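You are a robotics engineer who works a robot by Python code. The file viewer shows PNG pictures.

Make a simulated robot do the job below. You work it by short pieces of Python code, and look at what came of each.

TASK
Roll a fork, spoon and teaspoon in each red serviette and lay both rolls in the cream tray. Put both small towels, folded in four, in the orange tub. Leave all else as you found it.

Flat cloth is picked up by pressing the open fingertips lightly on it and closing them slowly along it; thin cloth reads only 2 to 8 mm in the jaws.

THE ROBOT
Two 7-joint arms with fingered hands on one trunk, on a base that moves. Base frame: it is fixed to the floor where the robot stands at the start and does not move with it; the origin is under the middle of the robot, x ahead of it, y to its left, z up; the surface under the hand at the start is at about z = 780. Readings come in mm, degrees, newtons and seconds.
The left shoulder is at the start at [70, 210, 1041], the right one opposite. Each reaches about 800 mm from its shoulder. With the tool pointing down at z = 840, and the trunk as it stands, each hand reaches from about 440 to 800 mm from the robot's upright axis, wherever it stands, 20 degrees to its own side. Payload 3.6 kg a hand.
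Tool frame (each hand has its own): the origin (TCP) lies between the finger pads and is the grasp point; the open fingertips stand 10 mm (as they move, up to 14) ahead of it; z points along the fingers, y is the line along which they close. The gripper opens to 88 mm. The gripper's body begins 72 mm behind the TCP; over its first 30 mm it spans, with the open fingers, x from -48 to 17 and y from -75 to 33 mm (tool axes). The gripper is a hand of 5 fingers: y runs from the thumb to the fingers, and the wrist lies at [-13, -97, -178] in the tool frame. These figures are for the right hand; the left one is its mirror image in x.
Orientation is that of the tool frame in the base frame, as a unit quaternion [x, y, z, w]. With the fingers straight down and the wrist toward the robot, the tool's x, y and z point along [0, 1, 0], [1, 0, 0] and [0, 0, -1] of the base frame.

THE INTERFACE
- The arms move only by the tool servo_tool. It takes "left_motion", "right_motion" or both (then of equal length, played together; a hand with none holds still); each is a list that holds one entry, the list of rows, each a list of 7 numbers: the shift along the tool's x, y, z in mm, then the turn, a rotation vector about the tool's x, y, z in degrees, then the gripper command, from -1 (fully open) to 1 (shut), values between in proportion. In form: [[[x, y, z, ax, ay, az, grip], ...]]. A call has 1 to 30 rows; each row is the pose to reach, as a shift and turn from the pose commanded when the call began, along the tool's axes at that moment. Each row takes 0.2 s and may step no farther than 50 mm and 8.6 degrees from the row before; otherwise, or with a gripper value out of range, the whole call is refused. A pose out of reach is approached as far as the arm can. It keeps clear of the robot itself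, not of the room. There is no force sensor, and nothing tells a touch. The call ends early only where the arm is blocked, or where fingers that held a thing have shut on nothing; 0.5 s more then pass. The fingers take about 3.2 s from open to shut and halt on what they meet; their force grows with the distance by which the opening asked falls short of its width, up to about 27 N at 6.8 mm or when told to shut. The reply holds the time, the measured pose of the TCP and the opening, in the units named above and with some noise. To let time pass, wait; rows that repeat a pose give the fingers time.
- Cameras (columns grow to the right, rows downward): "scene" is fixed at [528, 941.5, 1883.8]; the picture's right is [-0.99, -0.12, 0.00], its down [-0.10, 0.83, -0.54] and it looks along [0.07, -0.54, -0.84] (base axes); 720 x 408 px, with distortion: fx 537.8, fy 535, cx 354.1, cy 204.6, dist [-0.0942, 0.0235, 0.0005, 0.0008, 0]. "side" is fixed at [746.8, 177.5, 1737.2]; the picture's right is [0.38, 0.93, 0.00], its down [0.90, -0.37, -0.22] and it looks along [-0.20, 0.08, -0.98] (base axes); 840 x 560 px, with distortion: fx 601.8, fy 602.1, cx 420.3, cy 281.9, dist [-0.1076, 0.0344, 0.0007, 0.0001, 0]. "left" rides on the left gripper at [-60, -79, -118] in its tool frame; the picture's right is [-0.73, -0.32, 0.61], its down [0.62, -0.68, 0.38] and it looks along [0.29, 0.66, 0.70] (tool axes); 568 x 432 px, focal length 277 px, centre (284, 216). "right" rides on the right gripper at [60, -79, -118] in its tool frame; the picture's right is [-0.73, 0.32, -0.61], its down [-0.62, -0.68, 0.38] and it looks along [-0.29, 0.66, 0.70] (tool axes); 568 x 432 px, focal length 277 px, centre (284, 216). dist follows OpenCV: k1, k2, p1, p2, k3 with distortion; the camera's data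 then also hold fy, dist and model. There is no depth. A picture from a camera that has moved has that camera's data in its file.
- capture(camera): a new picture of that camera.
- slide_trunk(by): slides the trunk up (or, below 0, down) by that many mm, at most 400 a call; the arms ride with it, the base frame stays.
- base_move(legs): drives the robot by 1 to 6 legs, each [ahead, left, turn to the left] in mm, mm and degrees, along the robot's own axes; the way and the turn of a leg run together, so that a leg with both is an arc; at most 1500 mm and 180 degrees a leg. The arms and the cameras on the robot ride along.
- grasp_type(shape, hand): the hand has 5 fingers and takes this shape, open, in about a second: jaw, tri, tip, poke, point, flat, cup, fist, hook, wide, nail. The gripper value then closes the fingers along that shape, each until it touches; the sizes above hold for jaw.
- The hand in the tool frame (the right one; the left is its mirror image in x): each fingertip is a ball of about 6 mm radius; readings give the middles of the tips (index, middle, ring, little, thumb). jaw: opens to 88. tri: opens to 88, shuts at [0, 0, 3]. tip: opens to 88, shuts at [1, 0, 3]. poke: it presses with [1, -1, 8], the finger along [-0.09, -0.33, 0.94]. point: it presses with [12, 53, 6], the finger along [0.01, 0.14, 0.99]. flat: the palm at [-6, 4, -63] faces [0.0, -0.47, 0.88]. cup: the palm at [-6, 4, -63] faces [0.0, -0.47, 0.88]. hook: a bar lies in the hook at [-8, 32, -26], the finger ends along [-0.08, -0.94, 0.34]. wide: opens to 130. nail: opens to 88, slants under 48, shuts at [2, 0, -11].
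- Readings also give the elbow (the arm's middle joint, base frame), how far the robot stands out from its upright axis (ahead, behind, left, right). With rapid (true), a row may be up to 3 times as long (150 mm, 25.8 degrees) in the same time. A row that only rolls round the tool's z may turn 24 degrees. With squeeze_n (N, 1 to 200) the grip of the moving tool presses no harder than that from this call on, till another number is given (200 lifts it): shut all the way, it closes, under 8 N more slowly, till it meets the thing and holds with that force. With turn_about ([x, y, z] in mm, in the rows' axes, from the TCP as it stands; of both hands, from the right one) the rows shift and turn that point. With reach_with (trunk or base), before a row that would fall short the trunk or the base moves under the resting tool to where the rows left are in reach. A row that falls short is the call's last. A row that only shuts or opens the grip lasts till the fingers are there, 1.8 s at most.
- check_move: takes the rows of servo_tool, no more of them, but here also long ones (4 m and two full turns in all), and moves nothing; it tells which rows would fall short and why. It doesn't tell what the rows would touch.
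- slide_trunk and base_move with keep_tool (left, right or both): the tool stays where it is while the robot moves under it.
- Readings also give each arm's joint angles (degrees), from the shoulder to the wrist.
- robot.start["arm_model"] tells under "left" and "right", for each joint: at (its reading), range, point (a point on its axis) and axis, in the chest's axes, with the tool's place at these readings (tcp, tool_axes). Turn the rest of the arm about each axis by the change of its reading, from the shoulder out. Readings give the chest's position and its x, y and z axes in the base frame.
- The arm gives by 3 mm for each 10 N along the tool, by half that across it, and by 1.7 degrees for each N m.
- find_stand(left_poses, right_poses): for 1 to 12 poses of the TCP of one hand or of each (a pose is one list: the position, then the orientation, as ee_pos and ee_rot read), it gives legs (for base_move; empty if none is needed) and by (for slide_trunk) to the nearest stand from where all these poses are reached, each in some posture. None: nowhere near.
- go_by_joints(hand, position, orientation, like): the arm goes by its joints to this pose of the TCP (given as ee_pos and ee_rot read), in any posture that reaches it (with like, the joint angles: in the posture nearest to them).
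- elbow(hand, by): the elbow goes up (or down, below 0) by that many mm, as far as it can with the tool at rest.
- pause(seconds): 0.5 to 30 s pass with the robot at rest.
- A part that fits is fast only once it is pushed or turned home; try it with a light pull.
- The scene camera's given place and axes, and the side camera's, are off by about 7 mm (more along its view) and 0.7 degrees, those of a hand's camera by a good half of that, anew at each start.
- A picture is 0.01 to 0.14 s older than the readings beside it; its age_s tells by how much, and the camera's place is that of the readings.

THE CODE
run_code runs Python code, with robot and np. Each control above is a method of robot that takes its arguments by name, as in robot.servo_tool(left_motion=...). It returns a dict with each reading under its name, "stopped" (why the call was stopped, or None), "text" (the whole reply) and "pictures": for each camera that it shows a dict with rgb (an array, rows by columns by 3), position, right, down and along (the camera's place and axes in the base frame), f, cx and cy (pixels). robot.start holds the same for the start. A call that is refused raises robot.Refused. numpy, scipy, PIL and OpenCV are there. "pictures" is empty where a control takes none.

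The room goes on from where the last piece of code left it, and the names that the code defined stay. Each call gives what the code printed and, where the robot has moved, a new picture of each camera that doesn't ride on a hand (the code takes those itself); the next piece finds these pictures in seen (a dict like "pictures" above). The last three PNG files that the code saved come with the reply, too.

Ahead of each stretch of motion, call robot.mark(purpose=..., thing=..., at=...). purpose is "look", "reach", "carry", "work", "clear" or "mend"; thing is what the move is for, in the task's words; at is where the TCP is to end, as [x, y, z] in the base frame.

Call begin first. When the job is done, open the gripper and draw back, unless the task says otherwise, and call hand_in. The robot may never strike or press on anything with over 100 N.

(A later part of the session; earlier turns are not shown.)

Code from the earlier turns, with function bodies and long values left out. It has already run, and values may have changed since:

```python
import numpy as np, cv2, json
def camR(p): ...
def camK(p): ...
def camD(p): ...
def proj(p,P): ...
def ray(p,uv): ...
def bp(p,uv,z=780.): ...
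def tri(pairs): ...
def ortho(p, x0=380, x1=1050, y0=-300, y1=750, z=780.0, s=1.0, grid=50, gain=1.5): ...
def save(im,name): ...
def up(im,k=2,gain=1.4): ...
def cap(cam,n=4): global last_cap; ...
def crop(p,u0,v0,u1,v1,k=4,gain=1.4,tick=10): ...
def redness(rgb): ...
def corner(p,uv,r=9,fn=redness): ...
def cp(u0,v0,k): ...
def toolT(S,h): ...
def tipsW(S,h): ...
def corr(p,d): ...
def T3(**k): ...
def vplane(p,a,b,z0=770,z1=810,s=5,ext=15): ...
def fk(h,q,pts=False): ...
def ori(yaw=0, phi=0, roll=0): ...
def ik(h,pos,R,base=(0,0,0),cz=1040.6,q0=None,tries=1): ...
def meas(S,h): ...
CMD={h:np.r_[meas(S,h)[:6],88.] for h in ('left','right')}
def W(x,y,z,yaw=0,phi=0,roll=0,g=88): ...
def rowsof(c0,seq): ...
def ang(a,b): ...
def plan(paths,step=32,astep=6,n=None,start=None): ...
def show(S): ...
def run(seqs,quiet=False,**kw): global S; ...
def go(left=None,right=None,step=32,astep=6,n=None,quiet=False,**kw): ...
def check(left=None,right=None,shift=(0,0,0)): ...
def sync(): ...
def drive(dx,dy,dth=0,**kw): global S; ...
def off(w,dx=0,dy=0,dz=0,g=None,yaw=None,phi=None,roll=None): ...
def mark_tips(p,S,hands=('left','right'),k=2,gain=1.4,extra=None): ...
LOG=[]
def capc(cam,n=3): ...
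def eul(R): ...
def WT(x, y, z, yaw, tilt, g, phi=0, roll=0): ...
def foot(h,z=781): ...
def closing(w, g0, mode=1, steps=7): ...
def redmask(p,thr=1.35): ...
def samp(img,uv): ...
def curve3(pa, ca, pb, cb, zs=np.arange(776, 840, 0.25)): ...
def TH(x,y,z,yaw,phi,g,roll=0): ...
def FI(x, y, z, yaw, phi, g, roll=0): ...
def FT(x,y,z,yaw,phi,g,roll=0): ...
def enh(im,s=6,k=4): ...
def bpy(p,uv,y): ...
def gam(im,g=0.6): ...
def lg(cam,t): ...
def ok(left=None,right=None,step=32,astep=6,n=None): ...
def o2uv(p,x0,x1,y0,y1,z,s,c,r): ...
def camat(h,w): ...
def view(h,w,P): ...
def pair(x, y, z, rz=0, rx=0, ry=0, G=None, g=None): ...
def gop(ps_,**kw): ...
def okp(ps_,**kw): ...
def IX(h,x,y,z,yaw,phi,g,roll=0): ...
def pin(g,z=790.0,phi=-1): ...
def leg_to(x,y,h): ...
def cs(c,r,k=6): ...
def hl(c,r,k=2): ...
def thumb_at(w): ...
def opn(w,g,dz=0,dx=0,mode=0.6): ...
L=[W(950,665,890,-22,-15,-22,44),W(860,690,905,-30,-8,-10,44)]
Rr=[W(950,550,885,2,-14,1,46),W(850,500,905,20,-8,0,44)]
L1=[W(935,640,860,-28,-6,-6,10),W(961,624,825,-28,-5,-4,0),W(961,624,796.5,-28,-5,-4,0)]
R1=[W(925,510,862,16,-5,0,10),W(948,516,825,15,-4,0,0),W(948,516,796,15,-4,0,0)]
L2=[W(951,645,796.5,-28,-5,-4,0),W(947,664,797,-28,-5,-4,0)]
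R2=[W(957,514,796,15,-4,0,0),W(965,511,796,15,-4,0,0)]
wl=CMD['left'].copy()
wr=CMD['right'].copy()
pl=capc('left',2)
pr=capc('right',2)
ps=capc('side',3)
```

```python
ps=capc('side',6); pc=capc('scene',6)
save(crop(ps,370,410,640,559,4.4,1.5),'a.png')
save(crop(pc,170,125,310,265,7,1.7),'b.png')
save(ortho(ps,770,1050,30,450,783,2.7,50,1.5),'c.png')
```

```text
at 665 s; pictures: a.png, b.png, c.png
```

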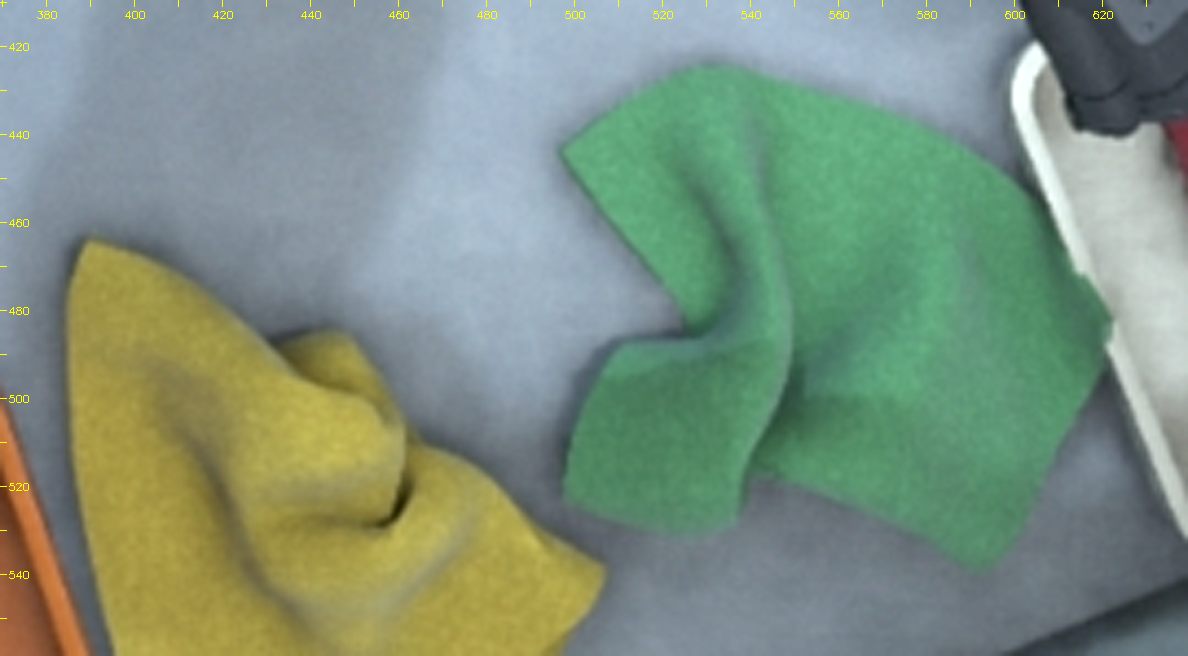

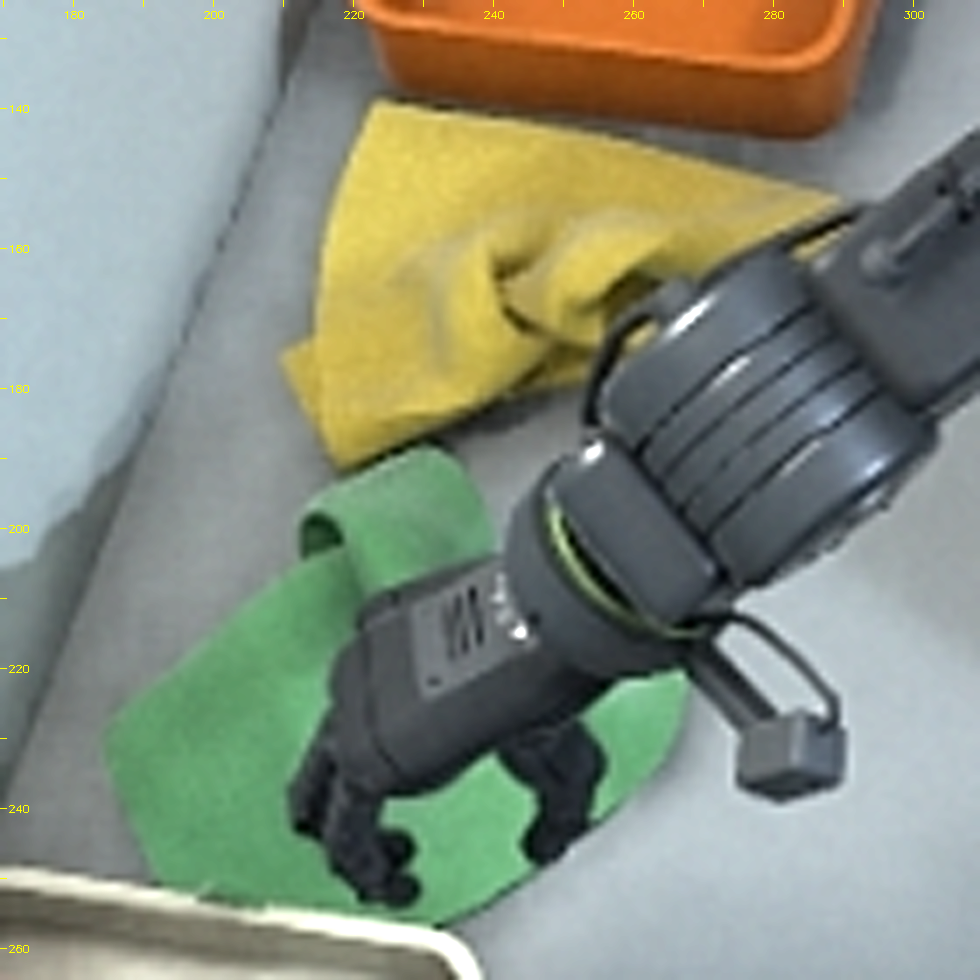

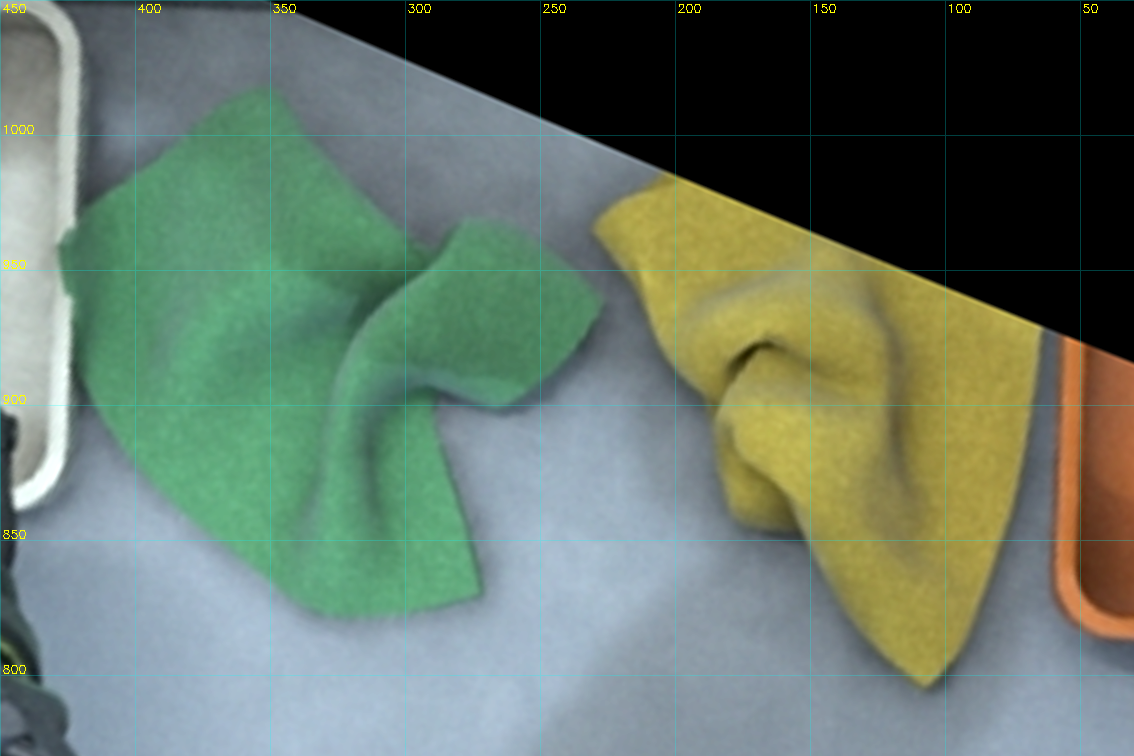

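```python
def views(P,col,n=9,R=140,minsep=60,t0=0):
    out=[]
    for q in LOG:
        if q['t']<t0: continue
        d=np.array(P)-q['position']; dist=np.linalg.norm(d)
        if d@q['along']<0.3*dist: continue
        u=proj(q,np.array([P]))[0]; H,Wd=q['rgb'].shape[:2]; r=R*q['f']/(d@q['along'])
        a,b,c,e=int(max(u[0]-r,0)),int(max(u[1]-r,0)),int(min(u[0]+r,Wd)),int(min(u[1]+r,H))
        if c-a<20 or e-b<20: continue
        im=q['rgb'][b:e,a:c].astype(int)
        m=(im[...,1]>im[...,0]+20)&(im[...,1]>im[...,2]+8) if col=='g' else (im[...,0]>im[...,2]+35)&(im[...,1]>im[...,2]+30)&(im[...,1]>0.75*im[...,0])
        out.append((m.sum(),q,(a,b,c,e)))
    out.sort(key=lambda t:-t[0]); sel=[]
    for o in out:
        if all(np.linalg.norm(o[1]['position']-s[1]['position'])>minsep for s in sel): sel.append(o)
        if len(sel)>=n: break
    return sel
def sheet(sel,sz=420,cols=3):
    rows=int(np.ceil(len(sel)/cols)); out=np.zeros((rows*sz,cols*sz,3),np.uint8)
    for i,(m,q,(a,b,c,e)) in enumerate(sel):
        k=sz/max(c-a,e-b); im=cv2.resize(q['rgb'][b:e,a:c],None,fx=k,fy=k,interpolation=cv2.INTER_CUBIC)[:sz,:sz]
        im=np.clip(im*1.4,0,255).astype(np.uint8).copy()
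        cv2.putText(im,f"{i} {q['cam']} t{q['t']:.0f} {np.round(q['position']).astype(int).tolist()}",(2,14),0,0.45,(255,255,0),1)
        out[(i//cols)*sz:(i//cols)*sz+im.shape[0],(i%cols)*sz:(i%cols)*sz+im.shape[1]]=im
    return out
SG=views([915,330,800],'g'); SY=views([890,140,800],'y')
save(sheet(SG),'a.png'); save(sheet(SY),'b.png')
```

```text
at 665 s; pictures: a.png, b.png
```

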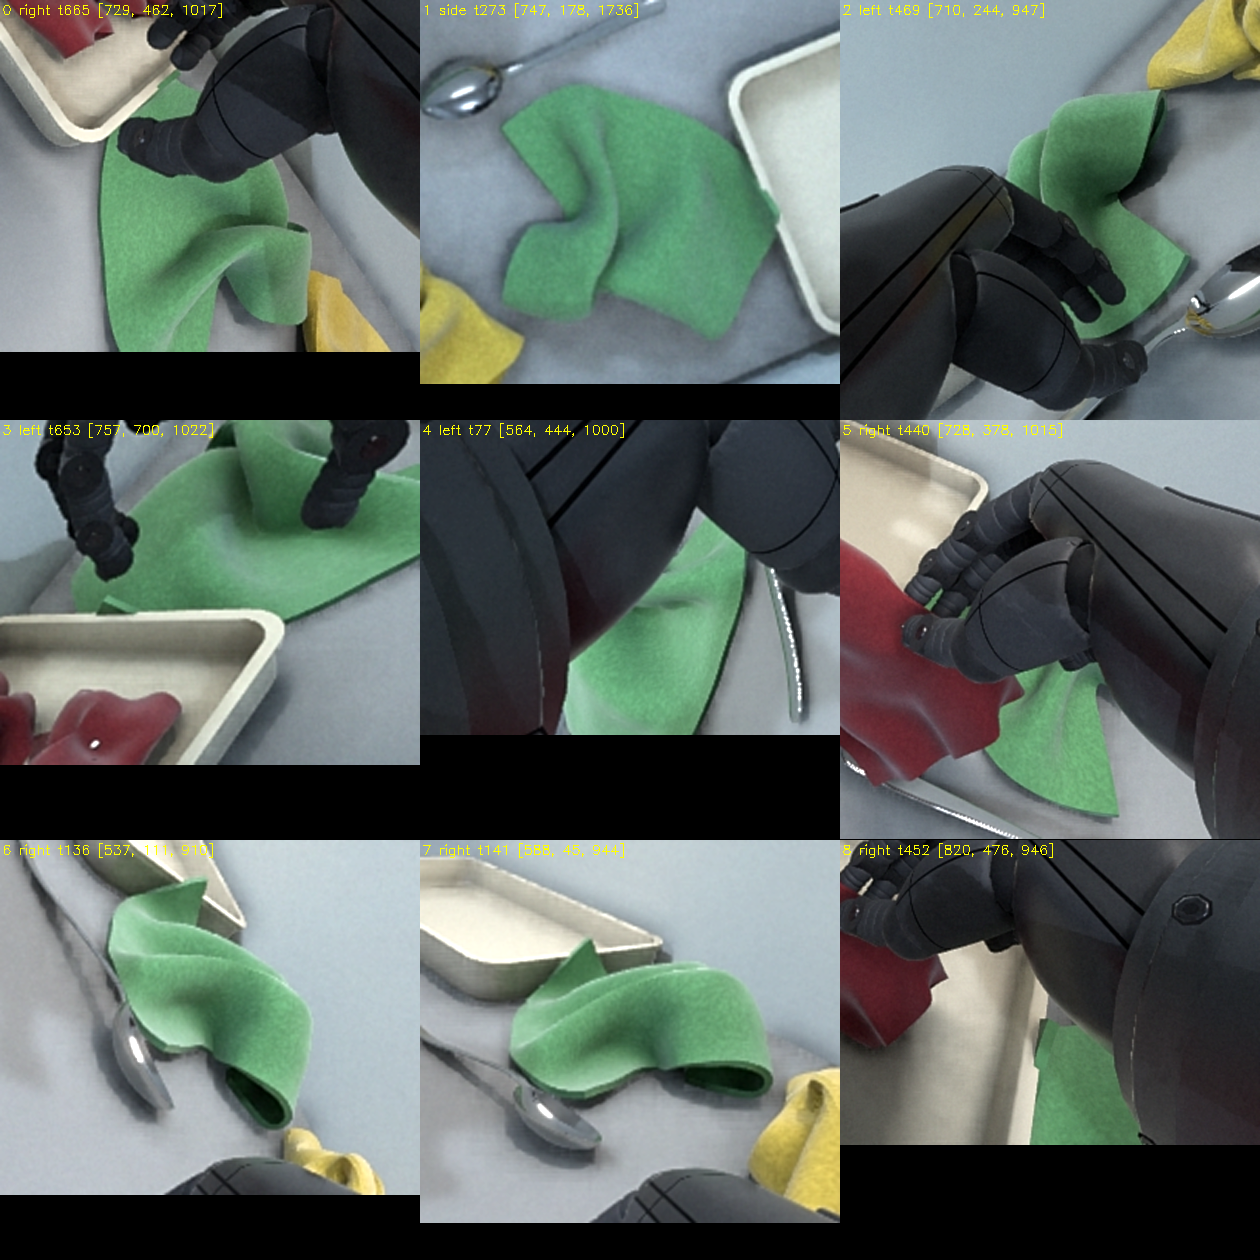

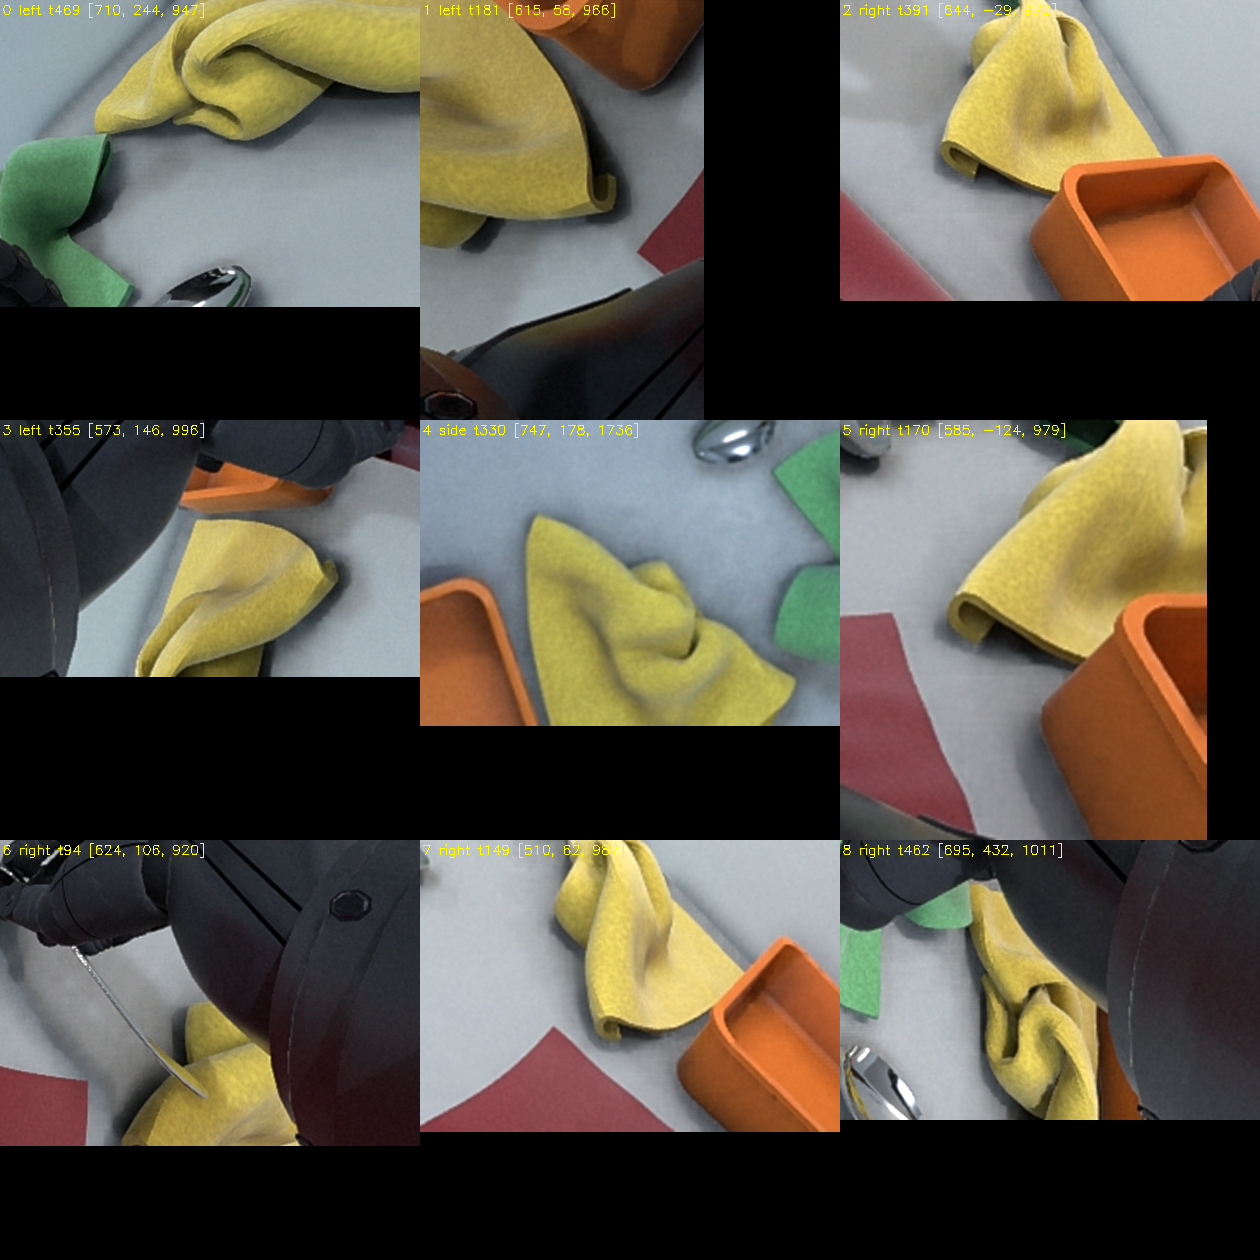

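```python
def zoom(q,P,R=45,sz=420,gain=1.4,pts=None):
    d=np.array(P,float)-q['position']; u=proj(q,np.array([P],float))[0]; r=R*q['f']/(d@q['along']); k=sz/(2*r)
    M=np.array([[k,0,-k*(u[0]-r)],[0,k,-k*(u[1]-r)]])
    im=cv2.warpAffine(q['rgb'],M,(sz,sz),flags=cv2.INTER_CUBIC); im=np.clip(im*gain,0,255).astype(np.uint8).copy()
    if pts is not None:
        for v in proj(q,np.array(pts,float)): cv2.circle(im,(int(k*(v[0]-u[0]+r)),int(k*(v[1]-u[1]+r))),3,(255,0,255),-1)
    cv2.putText(im,f"{q['cam']} t{q['t']:.0f} {np.round(q['position']).astype(int).tolist()}",(2,14),0,0.45,(255,255,0),1)
    return im,(u[0]-r,u[1]-r,k)
def zsheet(qs,P,R=45,sz=420,cols=3,gain=1.4,pts=None):
    global ZS
    rows=int(np.ceil(len(qs)/cols)); out=np.zeros((rows*sz,cols*sz,3),np.uint8); ZS=dict(sz=sz,cols=cols,q=qs,m=[])
    for i,q in enumerate(qs):
        im,m=zoom(q,P,R,sz,gain,pts); ZS['m'].append(m); out[(i//cols)*sz:(i//cols+1)*sz,(i%cols)*sz:(i%cols+1)*sz]=im
    return out
def zp(c,r):
    sz=ZS['sz']; i=int(r//sz)*ZS['cols']+int(c//sz); a,b,k=ZS['m'][i]
    return (ZS['q'][i],(a+(c%sz)/k,b+(r%sz)/k))
def ztri(*pts):
    r=tri([zp(*p) for p in pts]); return r[0].round(1),np.round(r[1],1)
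def lg(cam,t): return [q for q in LOG if q['cam']==cam and abs(q['t']-t)<0.6][-1]
qs=[SG[0][1],SG[3][1],SG[6][1],SG[7][1],SG[8][1],ps,lg('right',652.6),lg('left',665),lg('left',582.4)]
save(zsheet(qs,[955,418,805],R=50),'a.png')
```

```text
at 665 s; pictures: a.png
```

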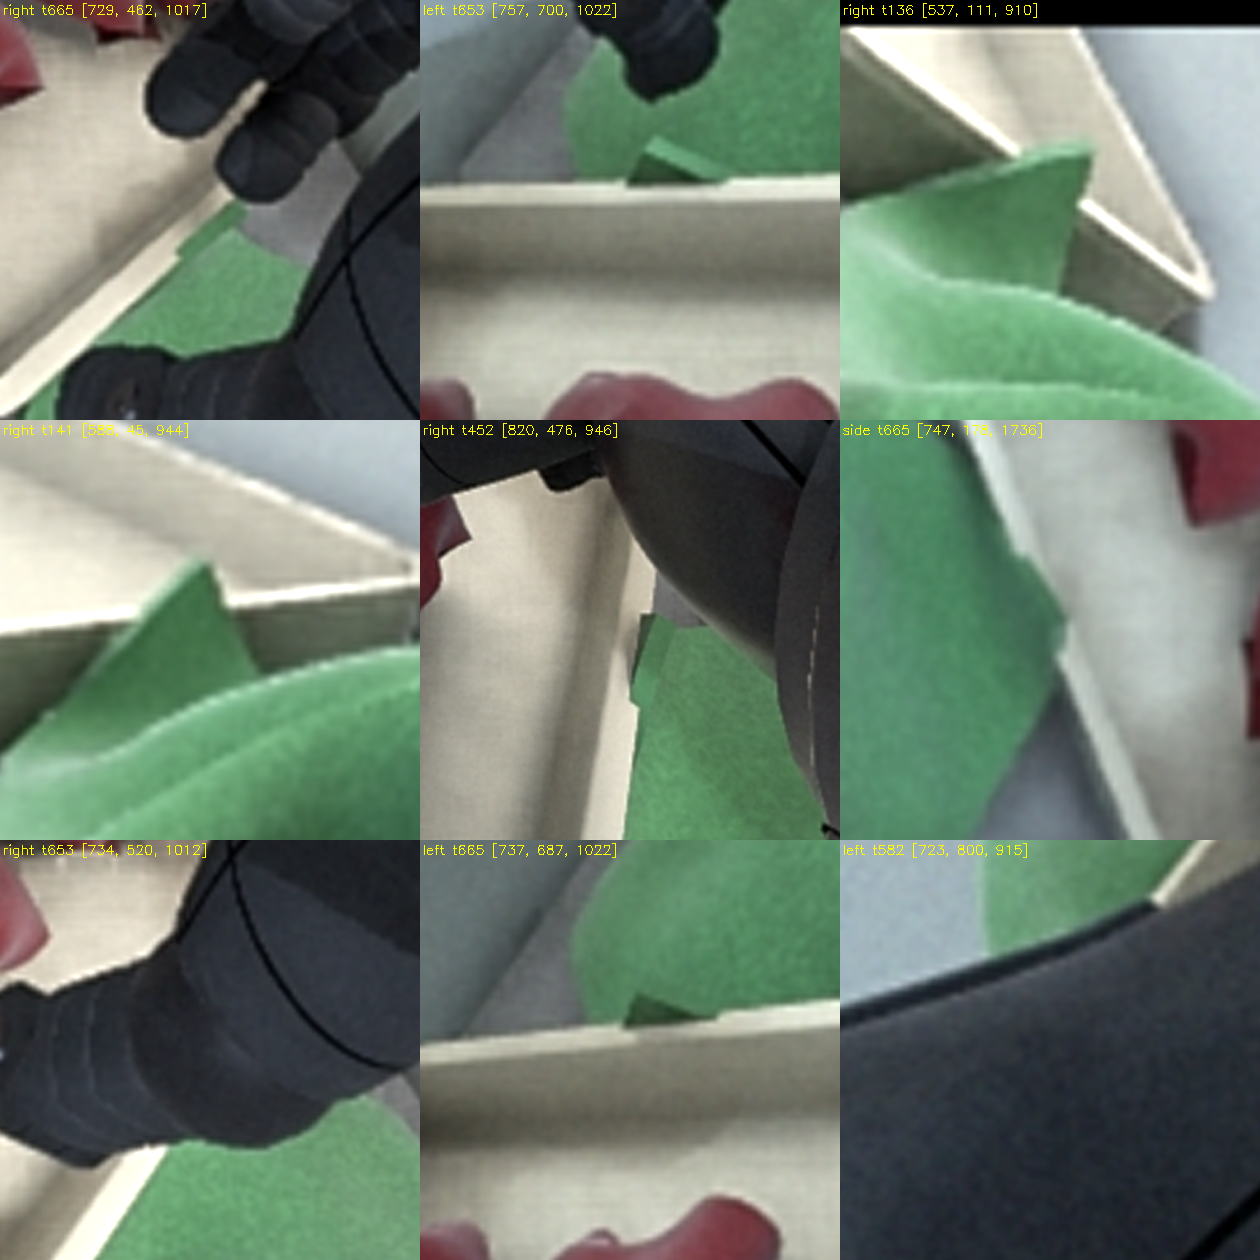

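```python
print('B tip',ztri((652,140),(1092,145),(205,560),(640,993),(1062,622)))
print('rim far edge',ztri((628,183),(1080,203),(225,603),(625,1025)),' rim near edge',ztri((725,181),(1018,156),(140,603),(718,1017)))
qs=[SG[2][1],SG[5][1],SG[6][1],SG[7][1],SG[4][1],ps,lg('left',601.6),lg('left',568.9),lg('left',610.9+.5)]
save(zsheet(qs,[835,285,785],R=60),'a.png')
```

```text
B tip (array([948.6, 416.9, 820.5]), array([2. , 0.2, 0.5, 1.6, 2.4]))
rim far edge (array([956. , 415.2, 810.6]), array([0.4, 1.1, 0.8, 0.7]))  rim near edge (array([931.5, 417.9, 811.3]), array([0.2, 1.1, 1.4, 0.6]))
at 665 s; pictures: a.png
```

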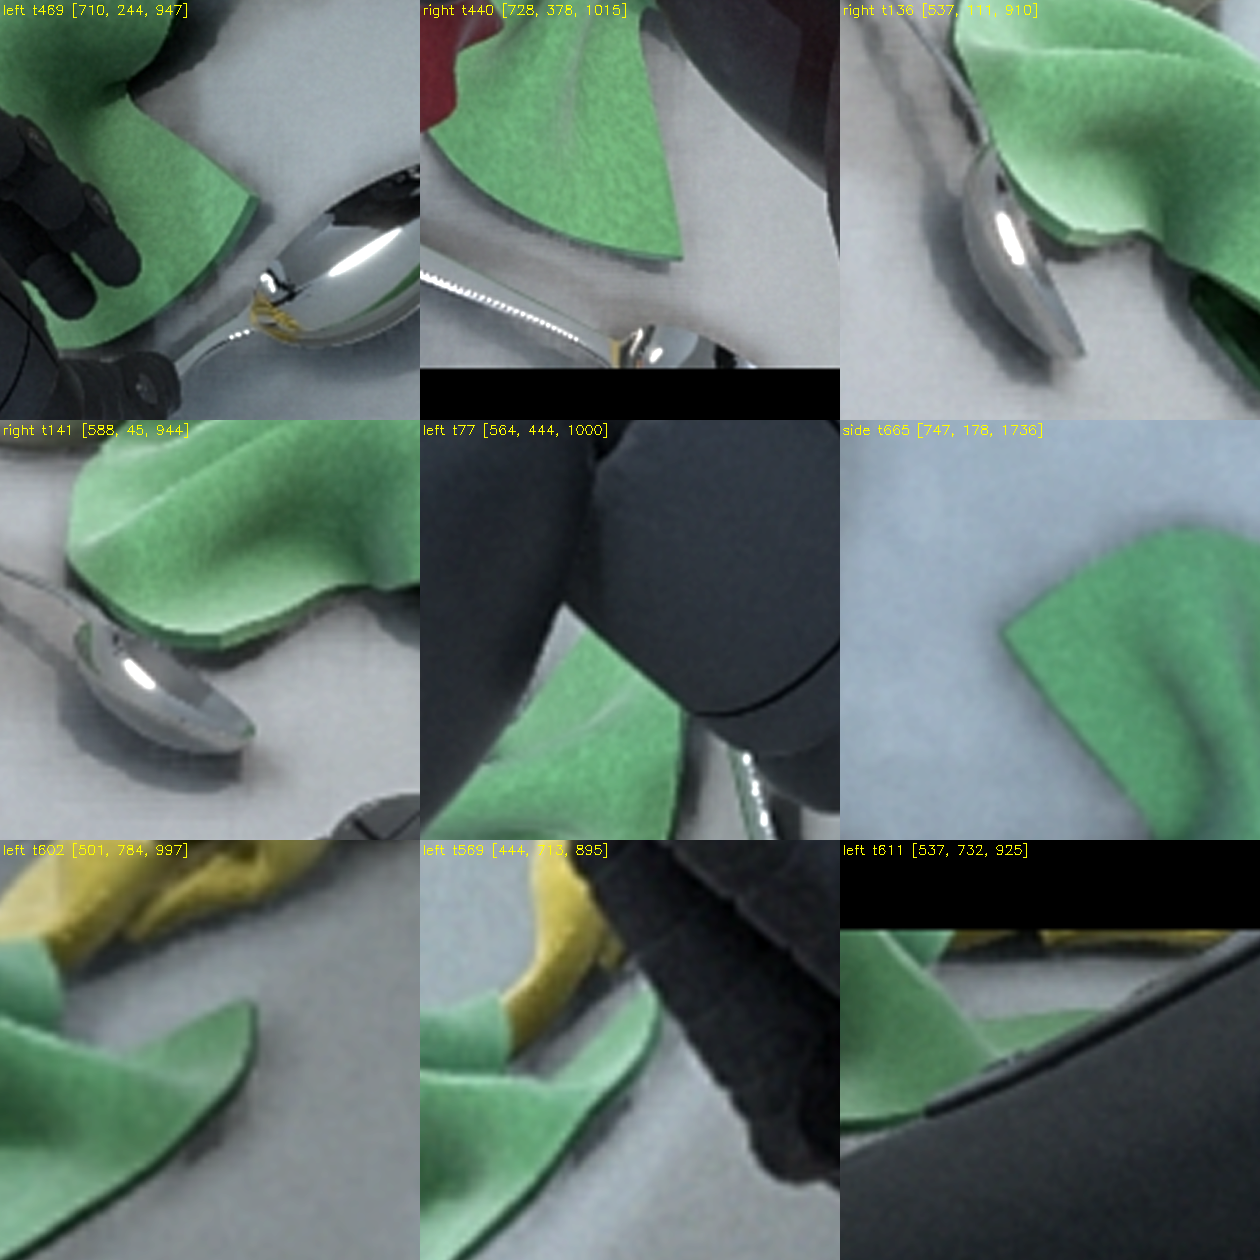

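```python
print('A top',ztri((249,193),(681,255),(222,636),(1003,633),(248,1000)))
print('A hump',ztri((955,36),(70,555),(1190,525)))
for bx in (200,220,240):
    o=[]
    for h,w in [('left',W(952,392,808,-65,-6,12)),('left',W(952,392,808,-65,-6,0)),('left',W(950,392,808,-80,-6,18)),('right',W(838,283,790,55,-2,0)),('left',W(640,450,1010,-45,-10,0)),('right',W(640,250,1010,45,-10,0)),('left',W(620,450,800,-45,-10,0)),('right',W(620,250,800,45,-10,0))]:
        o.append(float(ik(h,w[:3],ori(*w[3:6]),base=(bx,350,0),cz=1037,q0=[100,45,-105,80,100,-50,0],tries=2)[1]))
    print(bx,o)
```

```text
A top (array([827.6, 271.8, 790.5]), array([0.4, 0.5, 0.8, 2.5, 2.2]))
A hump (array([821.7, 336.1, 788.5]), array([2.7, 0.2, 2.5]))
200 [17.0, 41.4, 22.7, 0.0, 0.0, 0.0, 0.0, 0.0]
220 [0.2, 24.8, 6.0, 0.0, 0.0, 0.0, 0.0, 0.0]
240 [0.0, 8.4, 0.0, 0.0, 0.0, 0.0, 10.2, 10.4]
at 665 s; pictures: none, as the robot has not moved
```

```python
robot.mark(purpose='reach',thing='two corners of the green towel',at=[838,283,790])
S=robot.base_move(legs=[leg_to(228,350,0)]); print(S['stopped']); sync(); show(S)
yl,rl=-65,12
hl1=TH(944,428,838,yl,-8,22,rl); hr1=TH(820,262,815,52,-12,26)
if ok(left=[hl1],right=[hr1],step=20): go(left=[off(hl1,dx=-25,dz=22),hl1],right=[off(hr1,dz=25,dy=-12),hr1],step=20)
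pl=capc('left',2); pr=capc('right',2); ps=capc('side',2)
print(tipsW(S,'left').round(1)[[0,1,4]]); print(tipsW(S,'right').round(1)[[0,1,4]])
save(mark_tips(pl,S,k=2,gain=1.3,extra=np.array([[948.6,417,820.5],[956,415.2,810.6],[931.5,418,811.3]])),'b.png'); save(mark_tips(pr,S,k=2,gain=1.3,extra=np.array([[827.6,271.8,790.5]])),'c.png')
```

```text
None
 left: [848.1, 448.4, 905.3, -30.0, -5.0, -3.8, 29.2] err [0.0, 0.0, 0.0, 0.0, 0.0, 0.0] j [106, 38, -106, 90, 88, -44, 28]
 right: [848.1, 198.9, 904.7, 19.9, -5.1, 0.2, 31.5] err [0.0, 0.0, 0.0, 0.0, 0.0, 0.0] j [105, 44, -104, 94, 76, -50, 39]
 t 667.2 base [229.1, 355.0, -0.2] chest z 1036.9 stopped: None
 left: [950.6, 412.8, 842.7, -64.9, -8.2, 12.0, 22.4] err [0.4, 0.4, -0.1, 0.1, -0.2, -0.0] j [85, 15, -85, 39, 111, -49, -56]
 right: [831.4, 277.2, 821.8, 51.8, -11.9, -0.1, 25.3] err [0.1, 0.7, 0.3, -0.2, 0.1, -0.1] j [89, 40, -100, 90, 92, -31, -4]
 t 669.7 base [229.1, 355.0, -0.1] chest z 1037.0 stopped: None
[[951.7 394.7 840.7]
 [964.5 400.4 844.5]
 [943.8 427.4 838.8]]
[[836.8 296.  822.6]
 [848.9 288.5 822.5]
 [819.4 261.8 814.5]]
at 670 s; pictures: scene, side, b.png, c.png
```

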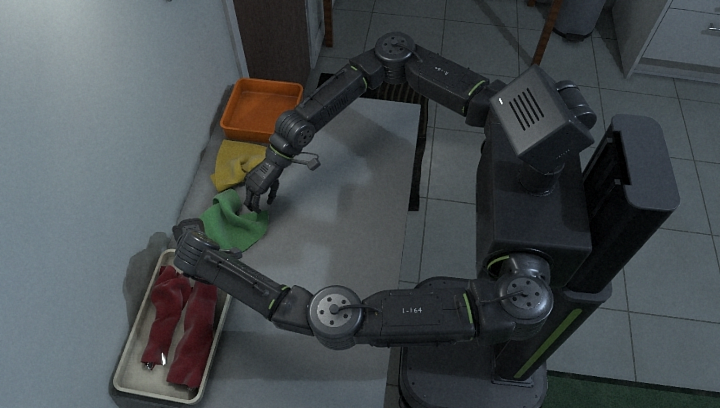

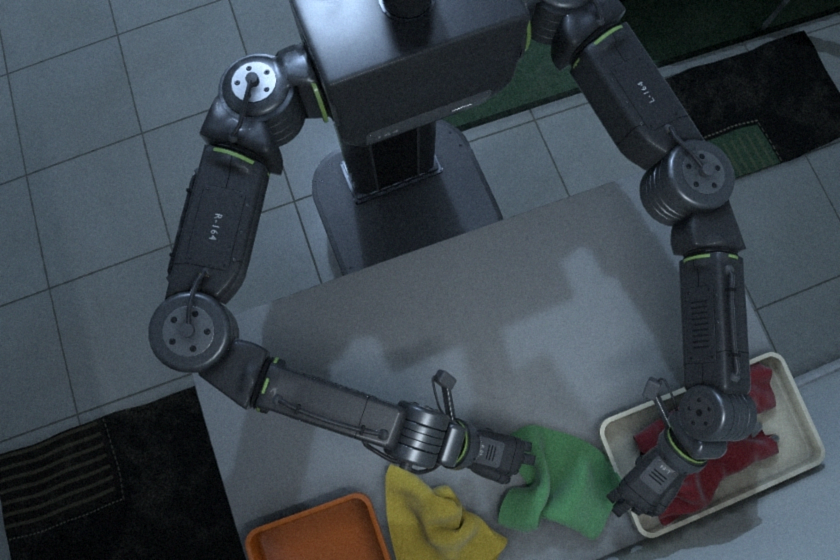

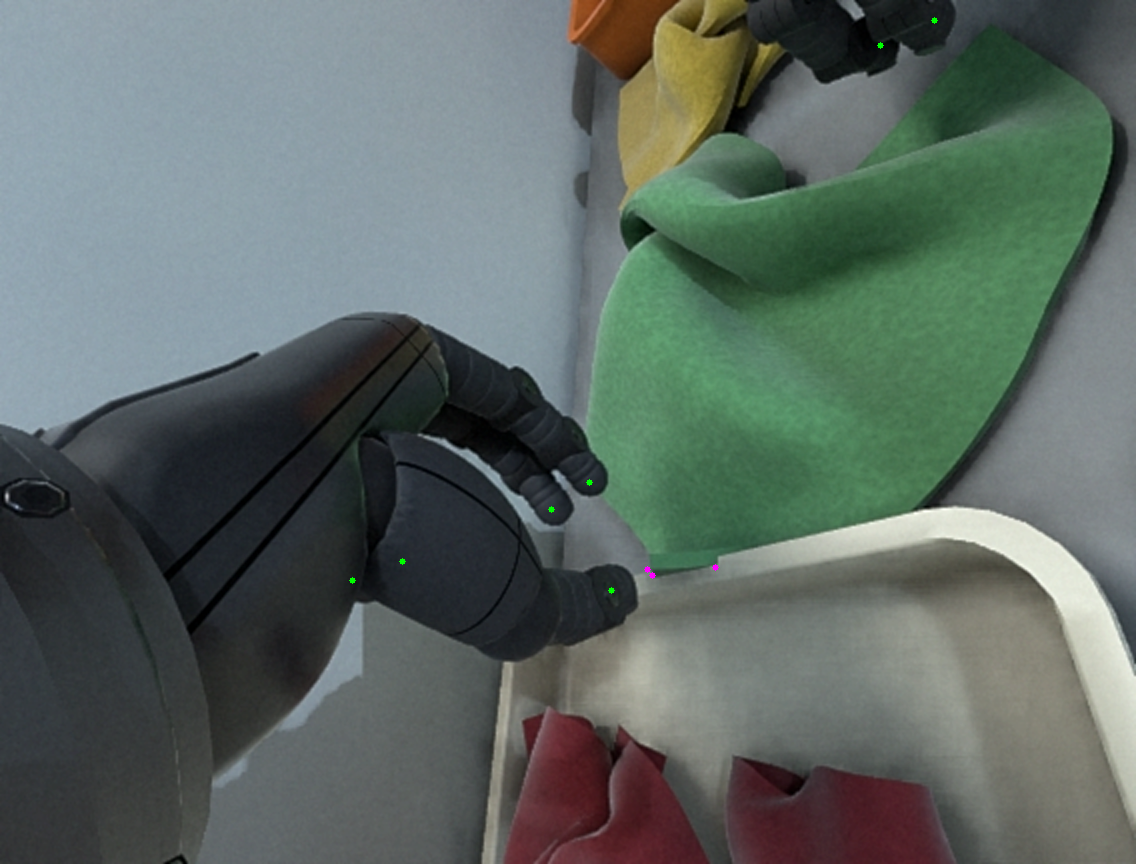

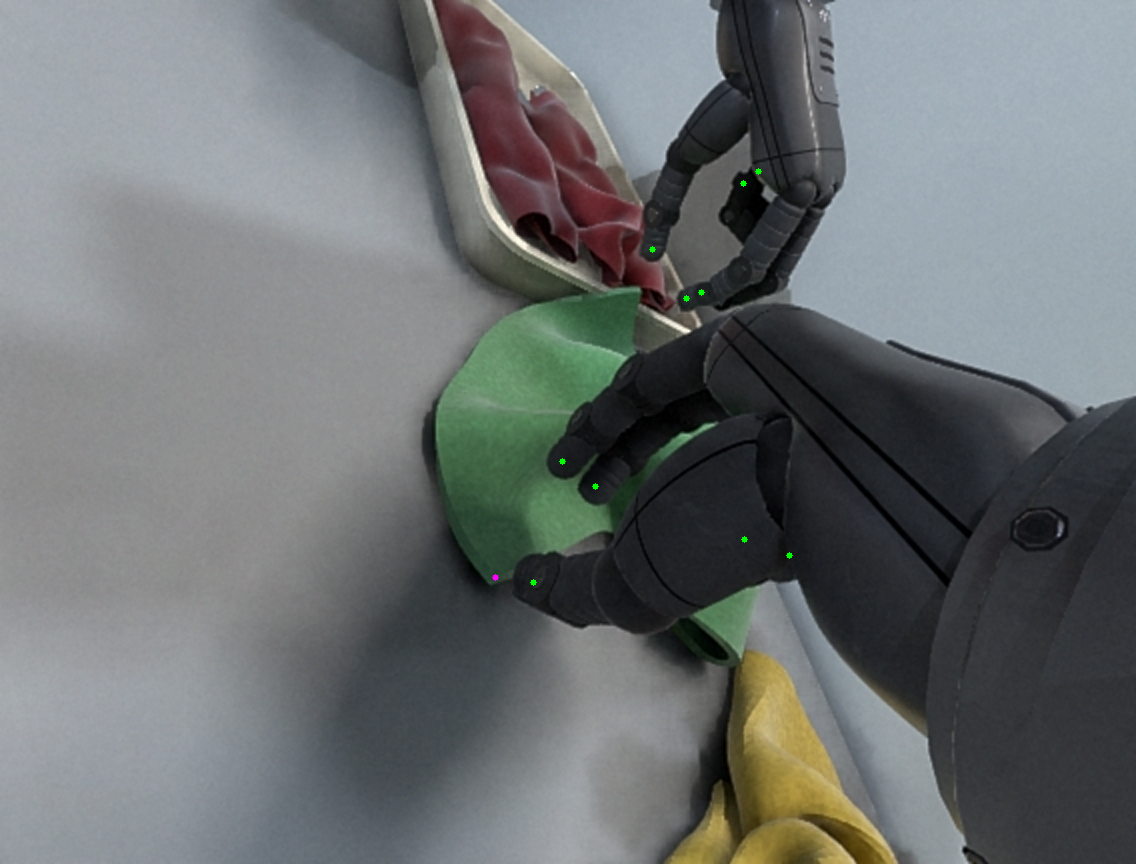

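```python
print('B',tri([(pl,hl(649,560)),(pr,hl(639,289))])); print('A',tri([(pl,hl(993,27)),(pr,hl(491,578))]))
print('rim outer',bp(pl,hl(730,554),810.6),bp(pl,hl(900,515),810.6),'inner',bp(pl,hl(730,580),810.6))
print('rim corner',tri([(pl,hl(1010,515)),(pr,hl(487,215))]))
save(zsheet([pl,pr],[945,415,812],R=35,sz=560,cols=2),'a.png'); save(zsheet([pl,pr],[835,280,788],R=35,sz=560,cols=2),'b.png')
```

```text
B (array([946.37306632, 415.18684737, 821.54447866]), [np.float64(0.16157540317549104), np.float64(0.16157540317548597)])
A (array([826.26426161, 271.45195718, 790.66381519]), [np.float64(0.28647027270800757), np.float64(0.28647027270788755)])
rim outer [[926.52842855 415.38261064 810.6       ]] [[881.83843667 416.9436544  810.6       ]] inner [[927.46128344 422.35591373 810.6       ]]
rim corner (array([857.68079531, 426.07953609, 813.43527129]), [np.float64(5.2730063809385035), np.float64(5.27300638093843)])
at 670 s; pictures: a.png, b.png
```

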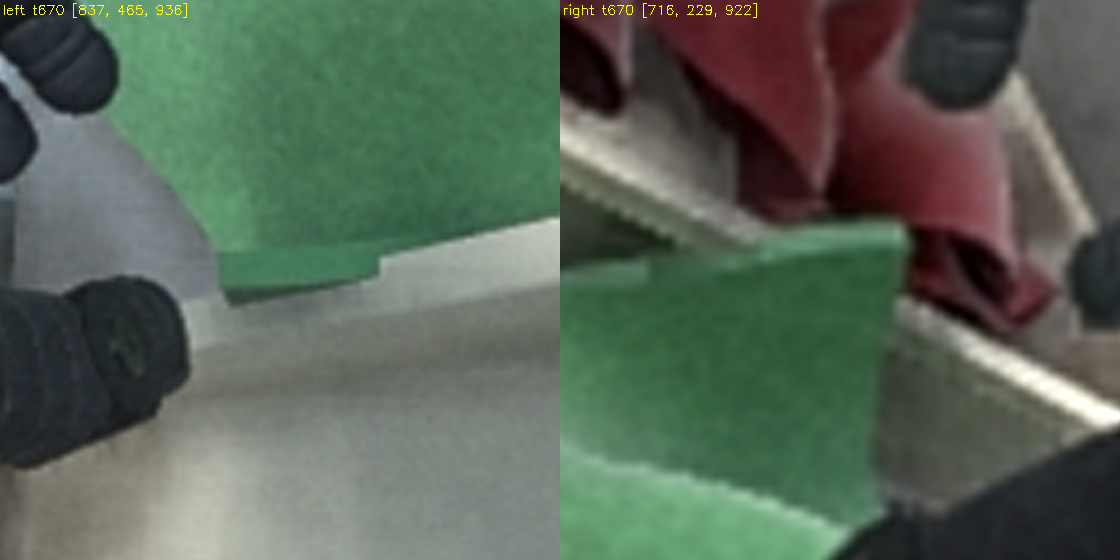

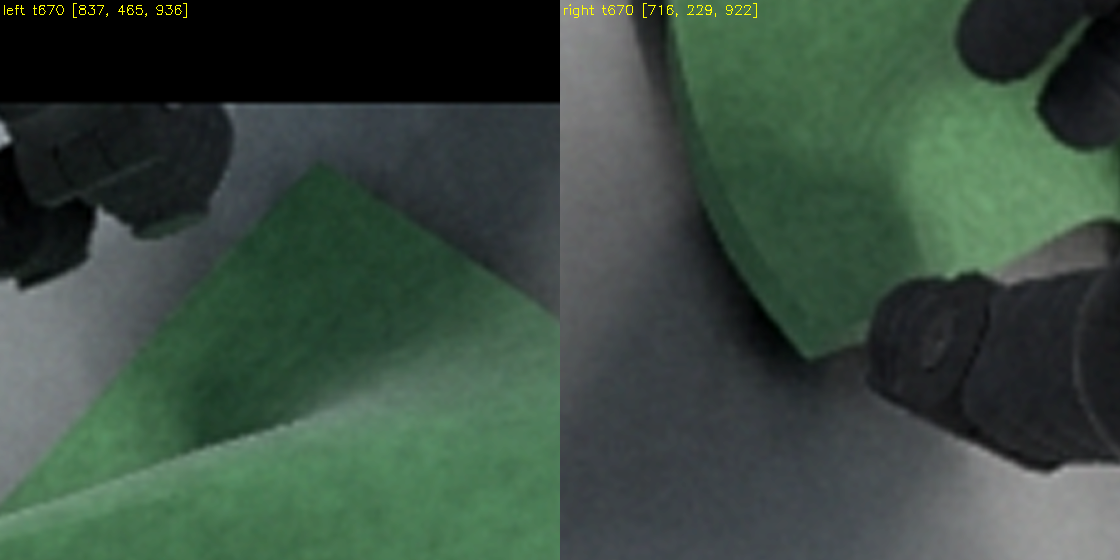

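```python
La=[TH(942,428,826,yl,-8,22,rl),TH(942,427,818,yl,-8,22,rl)]; Ra=[TH(819,262,797,52,-14,26),TH(819.5,262.5,786.3,52,-14,26)]
go(left=La,right=Ra,step=7,quiet=True)
print(tipsW(S,'left').round(1)[[0,1,4]]); print(tipsW(S,'right').round(1)[[0,1,4]])
Lb=[TH(942,411,818,yl,-8,22,rl),TH(942,406,814,yl,-8,22,rl),TH(942,405,806.5,yl,-8,22,rl)]; Rb=[TH(824,268,786.3,52,-14,26),TH(829,274.5,786.3,52,-14,26),TH(833,280,786.3,52,-14,26)]
go(left=Lb,right=Rb,step=4)
print(tipsW(S,'left').round(1)[[0,1,4]]); print(tipsW(S,'right').round(1)[[0,1,4]])
pl=capc('left',2); pr=capc('right',2)
save(zsheet([pl,pr],[945,405,808],R=40,sz=560,cols=2),'a.png'); save(zsheet([pl,pr],[838,285,792],R=40,sz=560,cols=2),'b.png')
```

```text
[[949.6 393.6 820.7]
 [962.4 399.3 824.5]
 [941.7 426.3 818.8]]
[[835.4 295.9 796.8]
 [847.6 288.4 796.7]
 [819.1 263.1 787.8]]
 left: [948.7, 389.5, 811.9, -64.9, -8.2, 12.1, 22.4] err [0.5, 0.1, 0.6, 0.1, -0.2, 0.1] j [82, 11, -84, 36, 110, -47, -56]
 right: [844.3, 293.7, 795.8, 51.9, -14.0, 0.1, 24.7] err [0.1, -0.6, 2.4, -0.1, 0.0, 0.1] j [86, 36, -100, 84, 92, -26, -6]
 t 673.7 base [229.1, 355.0, -0.2] chest z 1037.0 stopped: None
[[949.8 371.4 809.9]
 [962.6 377.1 813.7]
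 [941.9 404.1 808. ]]
[[849.6 312.5 797.2]
 [861.8 305.  797.2]
 [832.7 278.9 787.9]]
at 674 s; pictures: scene, side, a.png, b.png
```

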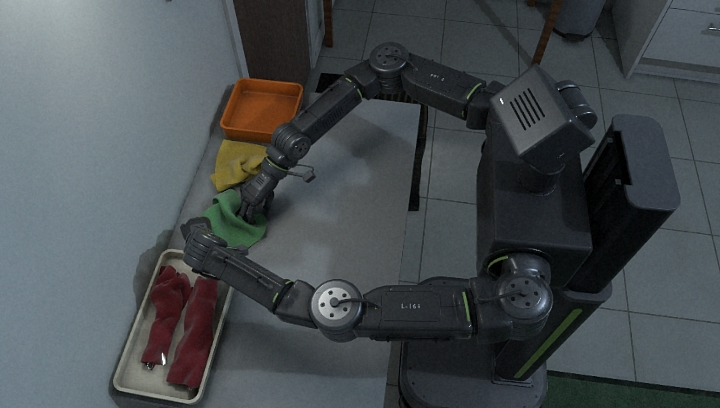

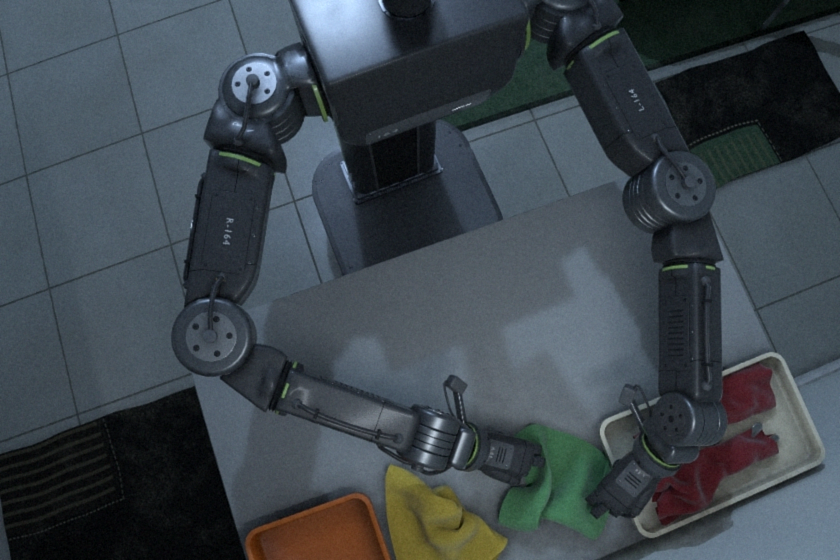

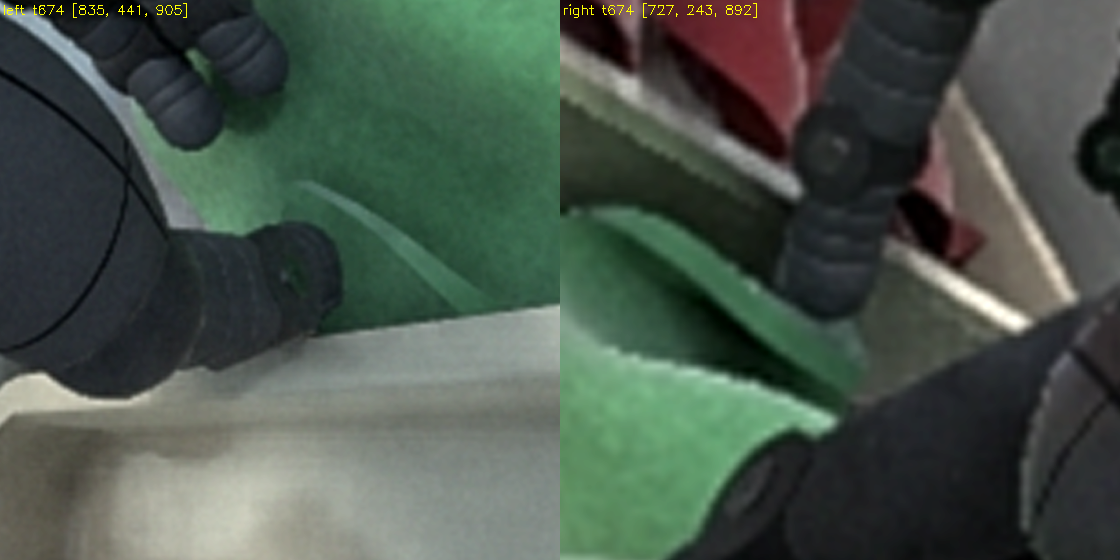

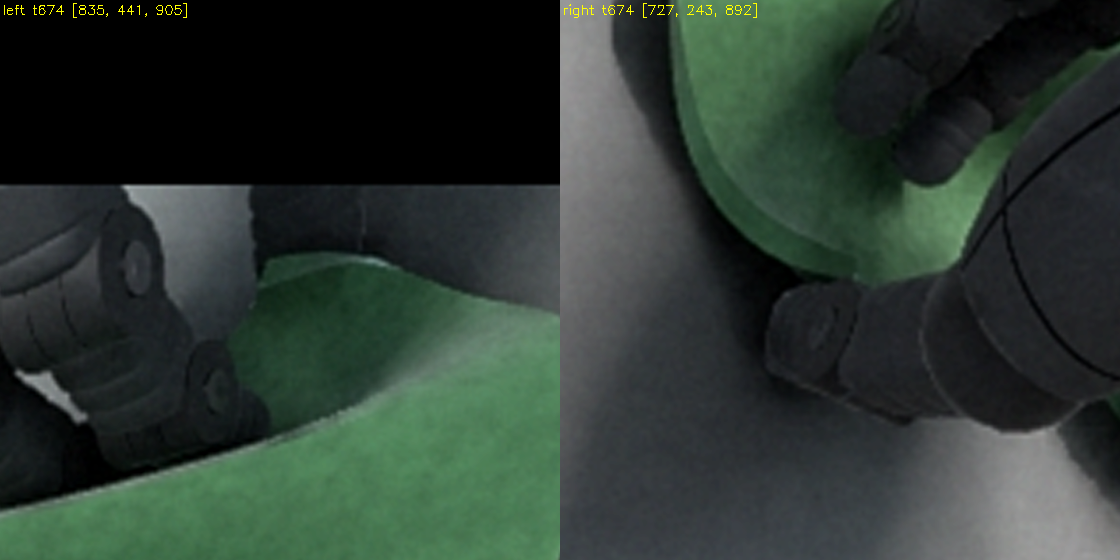

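```python
zsheet([pl,pr],[945,405,808],R=40,sz=560,cols=2)
print(ztri((295,182),(866,370)),ztri((295,186),(850,395)))
ca=[zp(*p)[1] for p in [(295,182),(340,198),(400,235),(450,275),(485,305)]]
cb=[zp(*p)[1] for p in [(866,370),(820,330),(760,282),(700,238),(650,210),(600,205),(565,212)]]
curve3(pl,ca,pr,cb)
pc=capc('scene',3); ps=capc('side',3)
save(zsheet([pl,pr,pc,ps],[945,395,798],R=60,sz=560,cols=2,gain=1.6),'a.png')
```

```text
(array([944.6, 390. , 805.5]), array([0.1, 0.1])) (array([947.3, 389.4, 801.7]), array([1., 1.]))
(np.float64(305.3856050279062), np.float64(270.98495989325534)) [944.5 390.  805.5] 0.1 804.75 806.5
(np.float64(317.6982025779206), np.float64(275.36277235548266)) [935.1 394.7 805.5] 0.1 804.75 806.5
(np.float64(334.1149993112731), np.float64(285.48646367438334)) [925.3 401.7 804.2] 0.0 803.5 805.0
(np.float64(347.79566325573353), np.float64(296.4309948299517)) [918.8 407.8 802.5] 0.1 801.5 803.25
(np.float64(357.3721280168558), np.float64(304.63939319662796)) [915.4 411.7 800.5] 0.0 799.75 801.25
at 674 s; pictures: a.png
```

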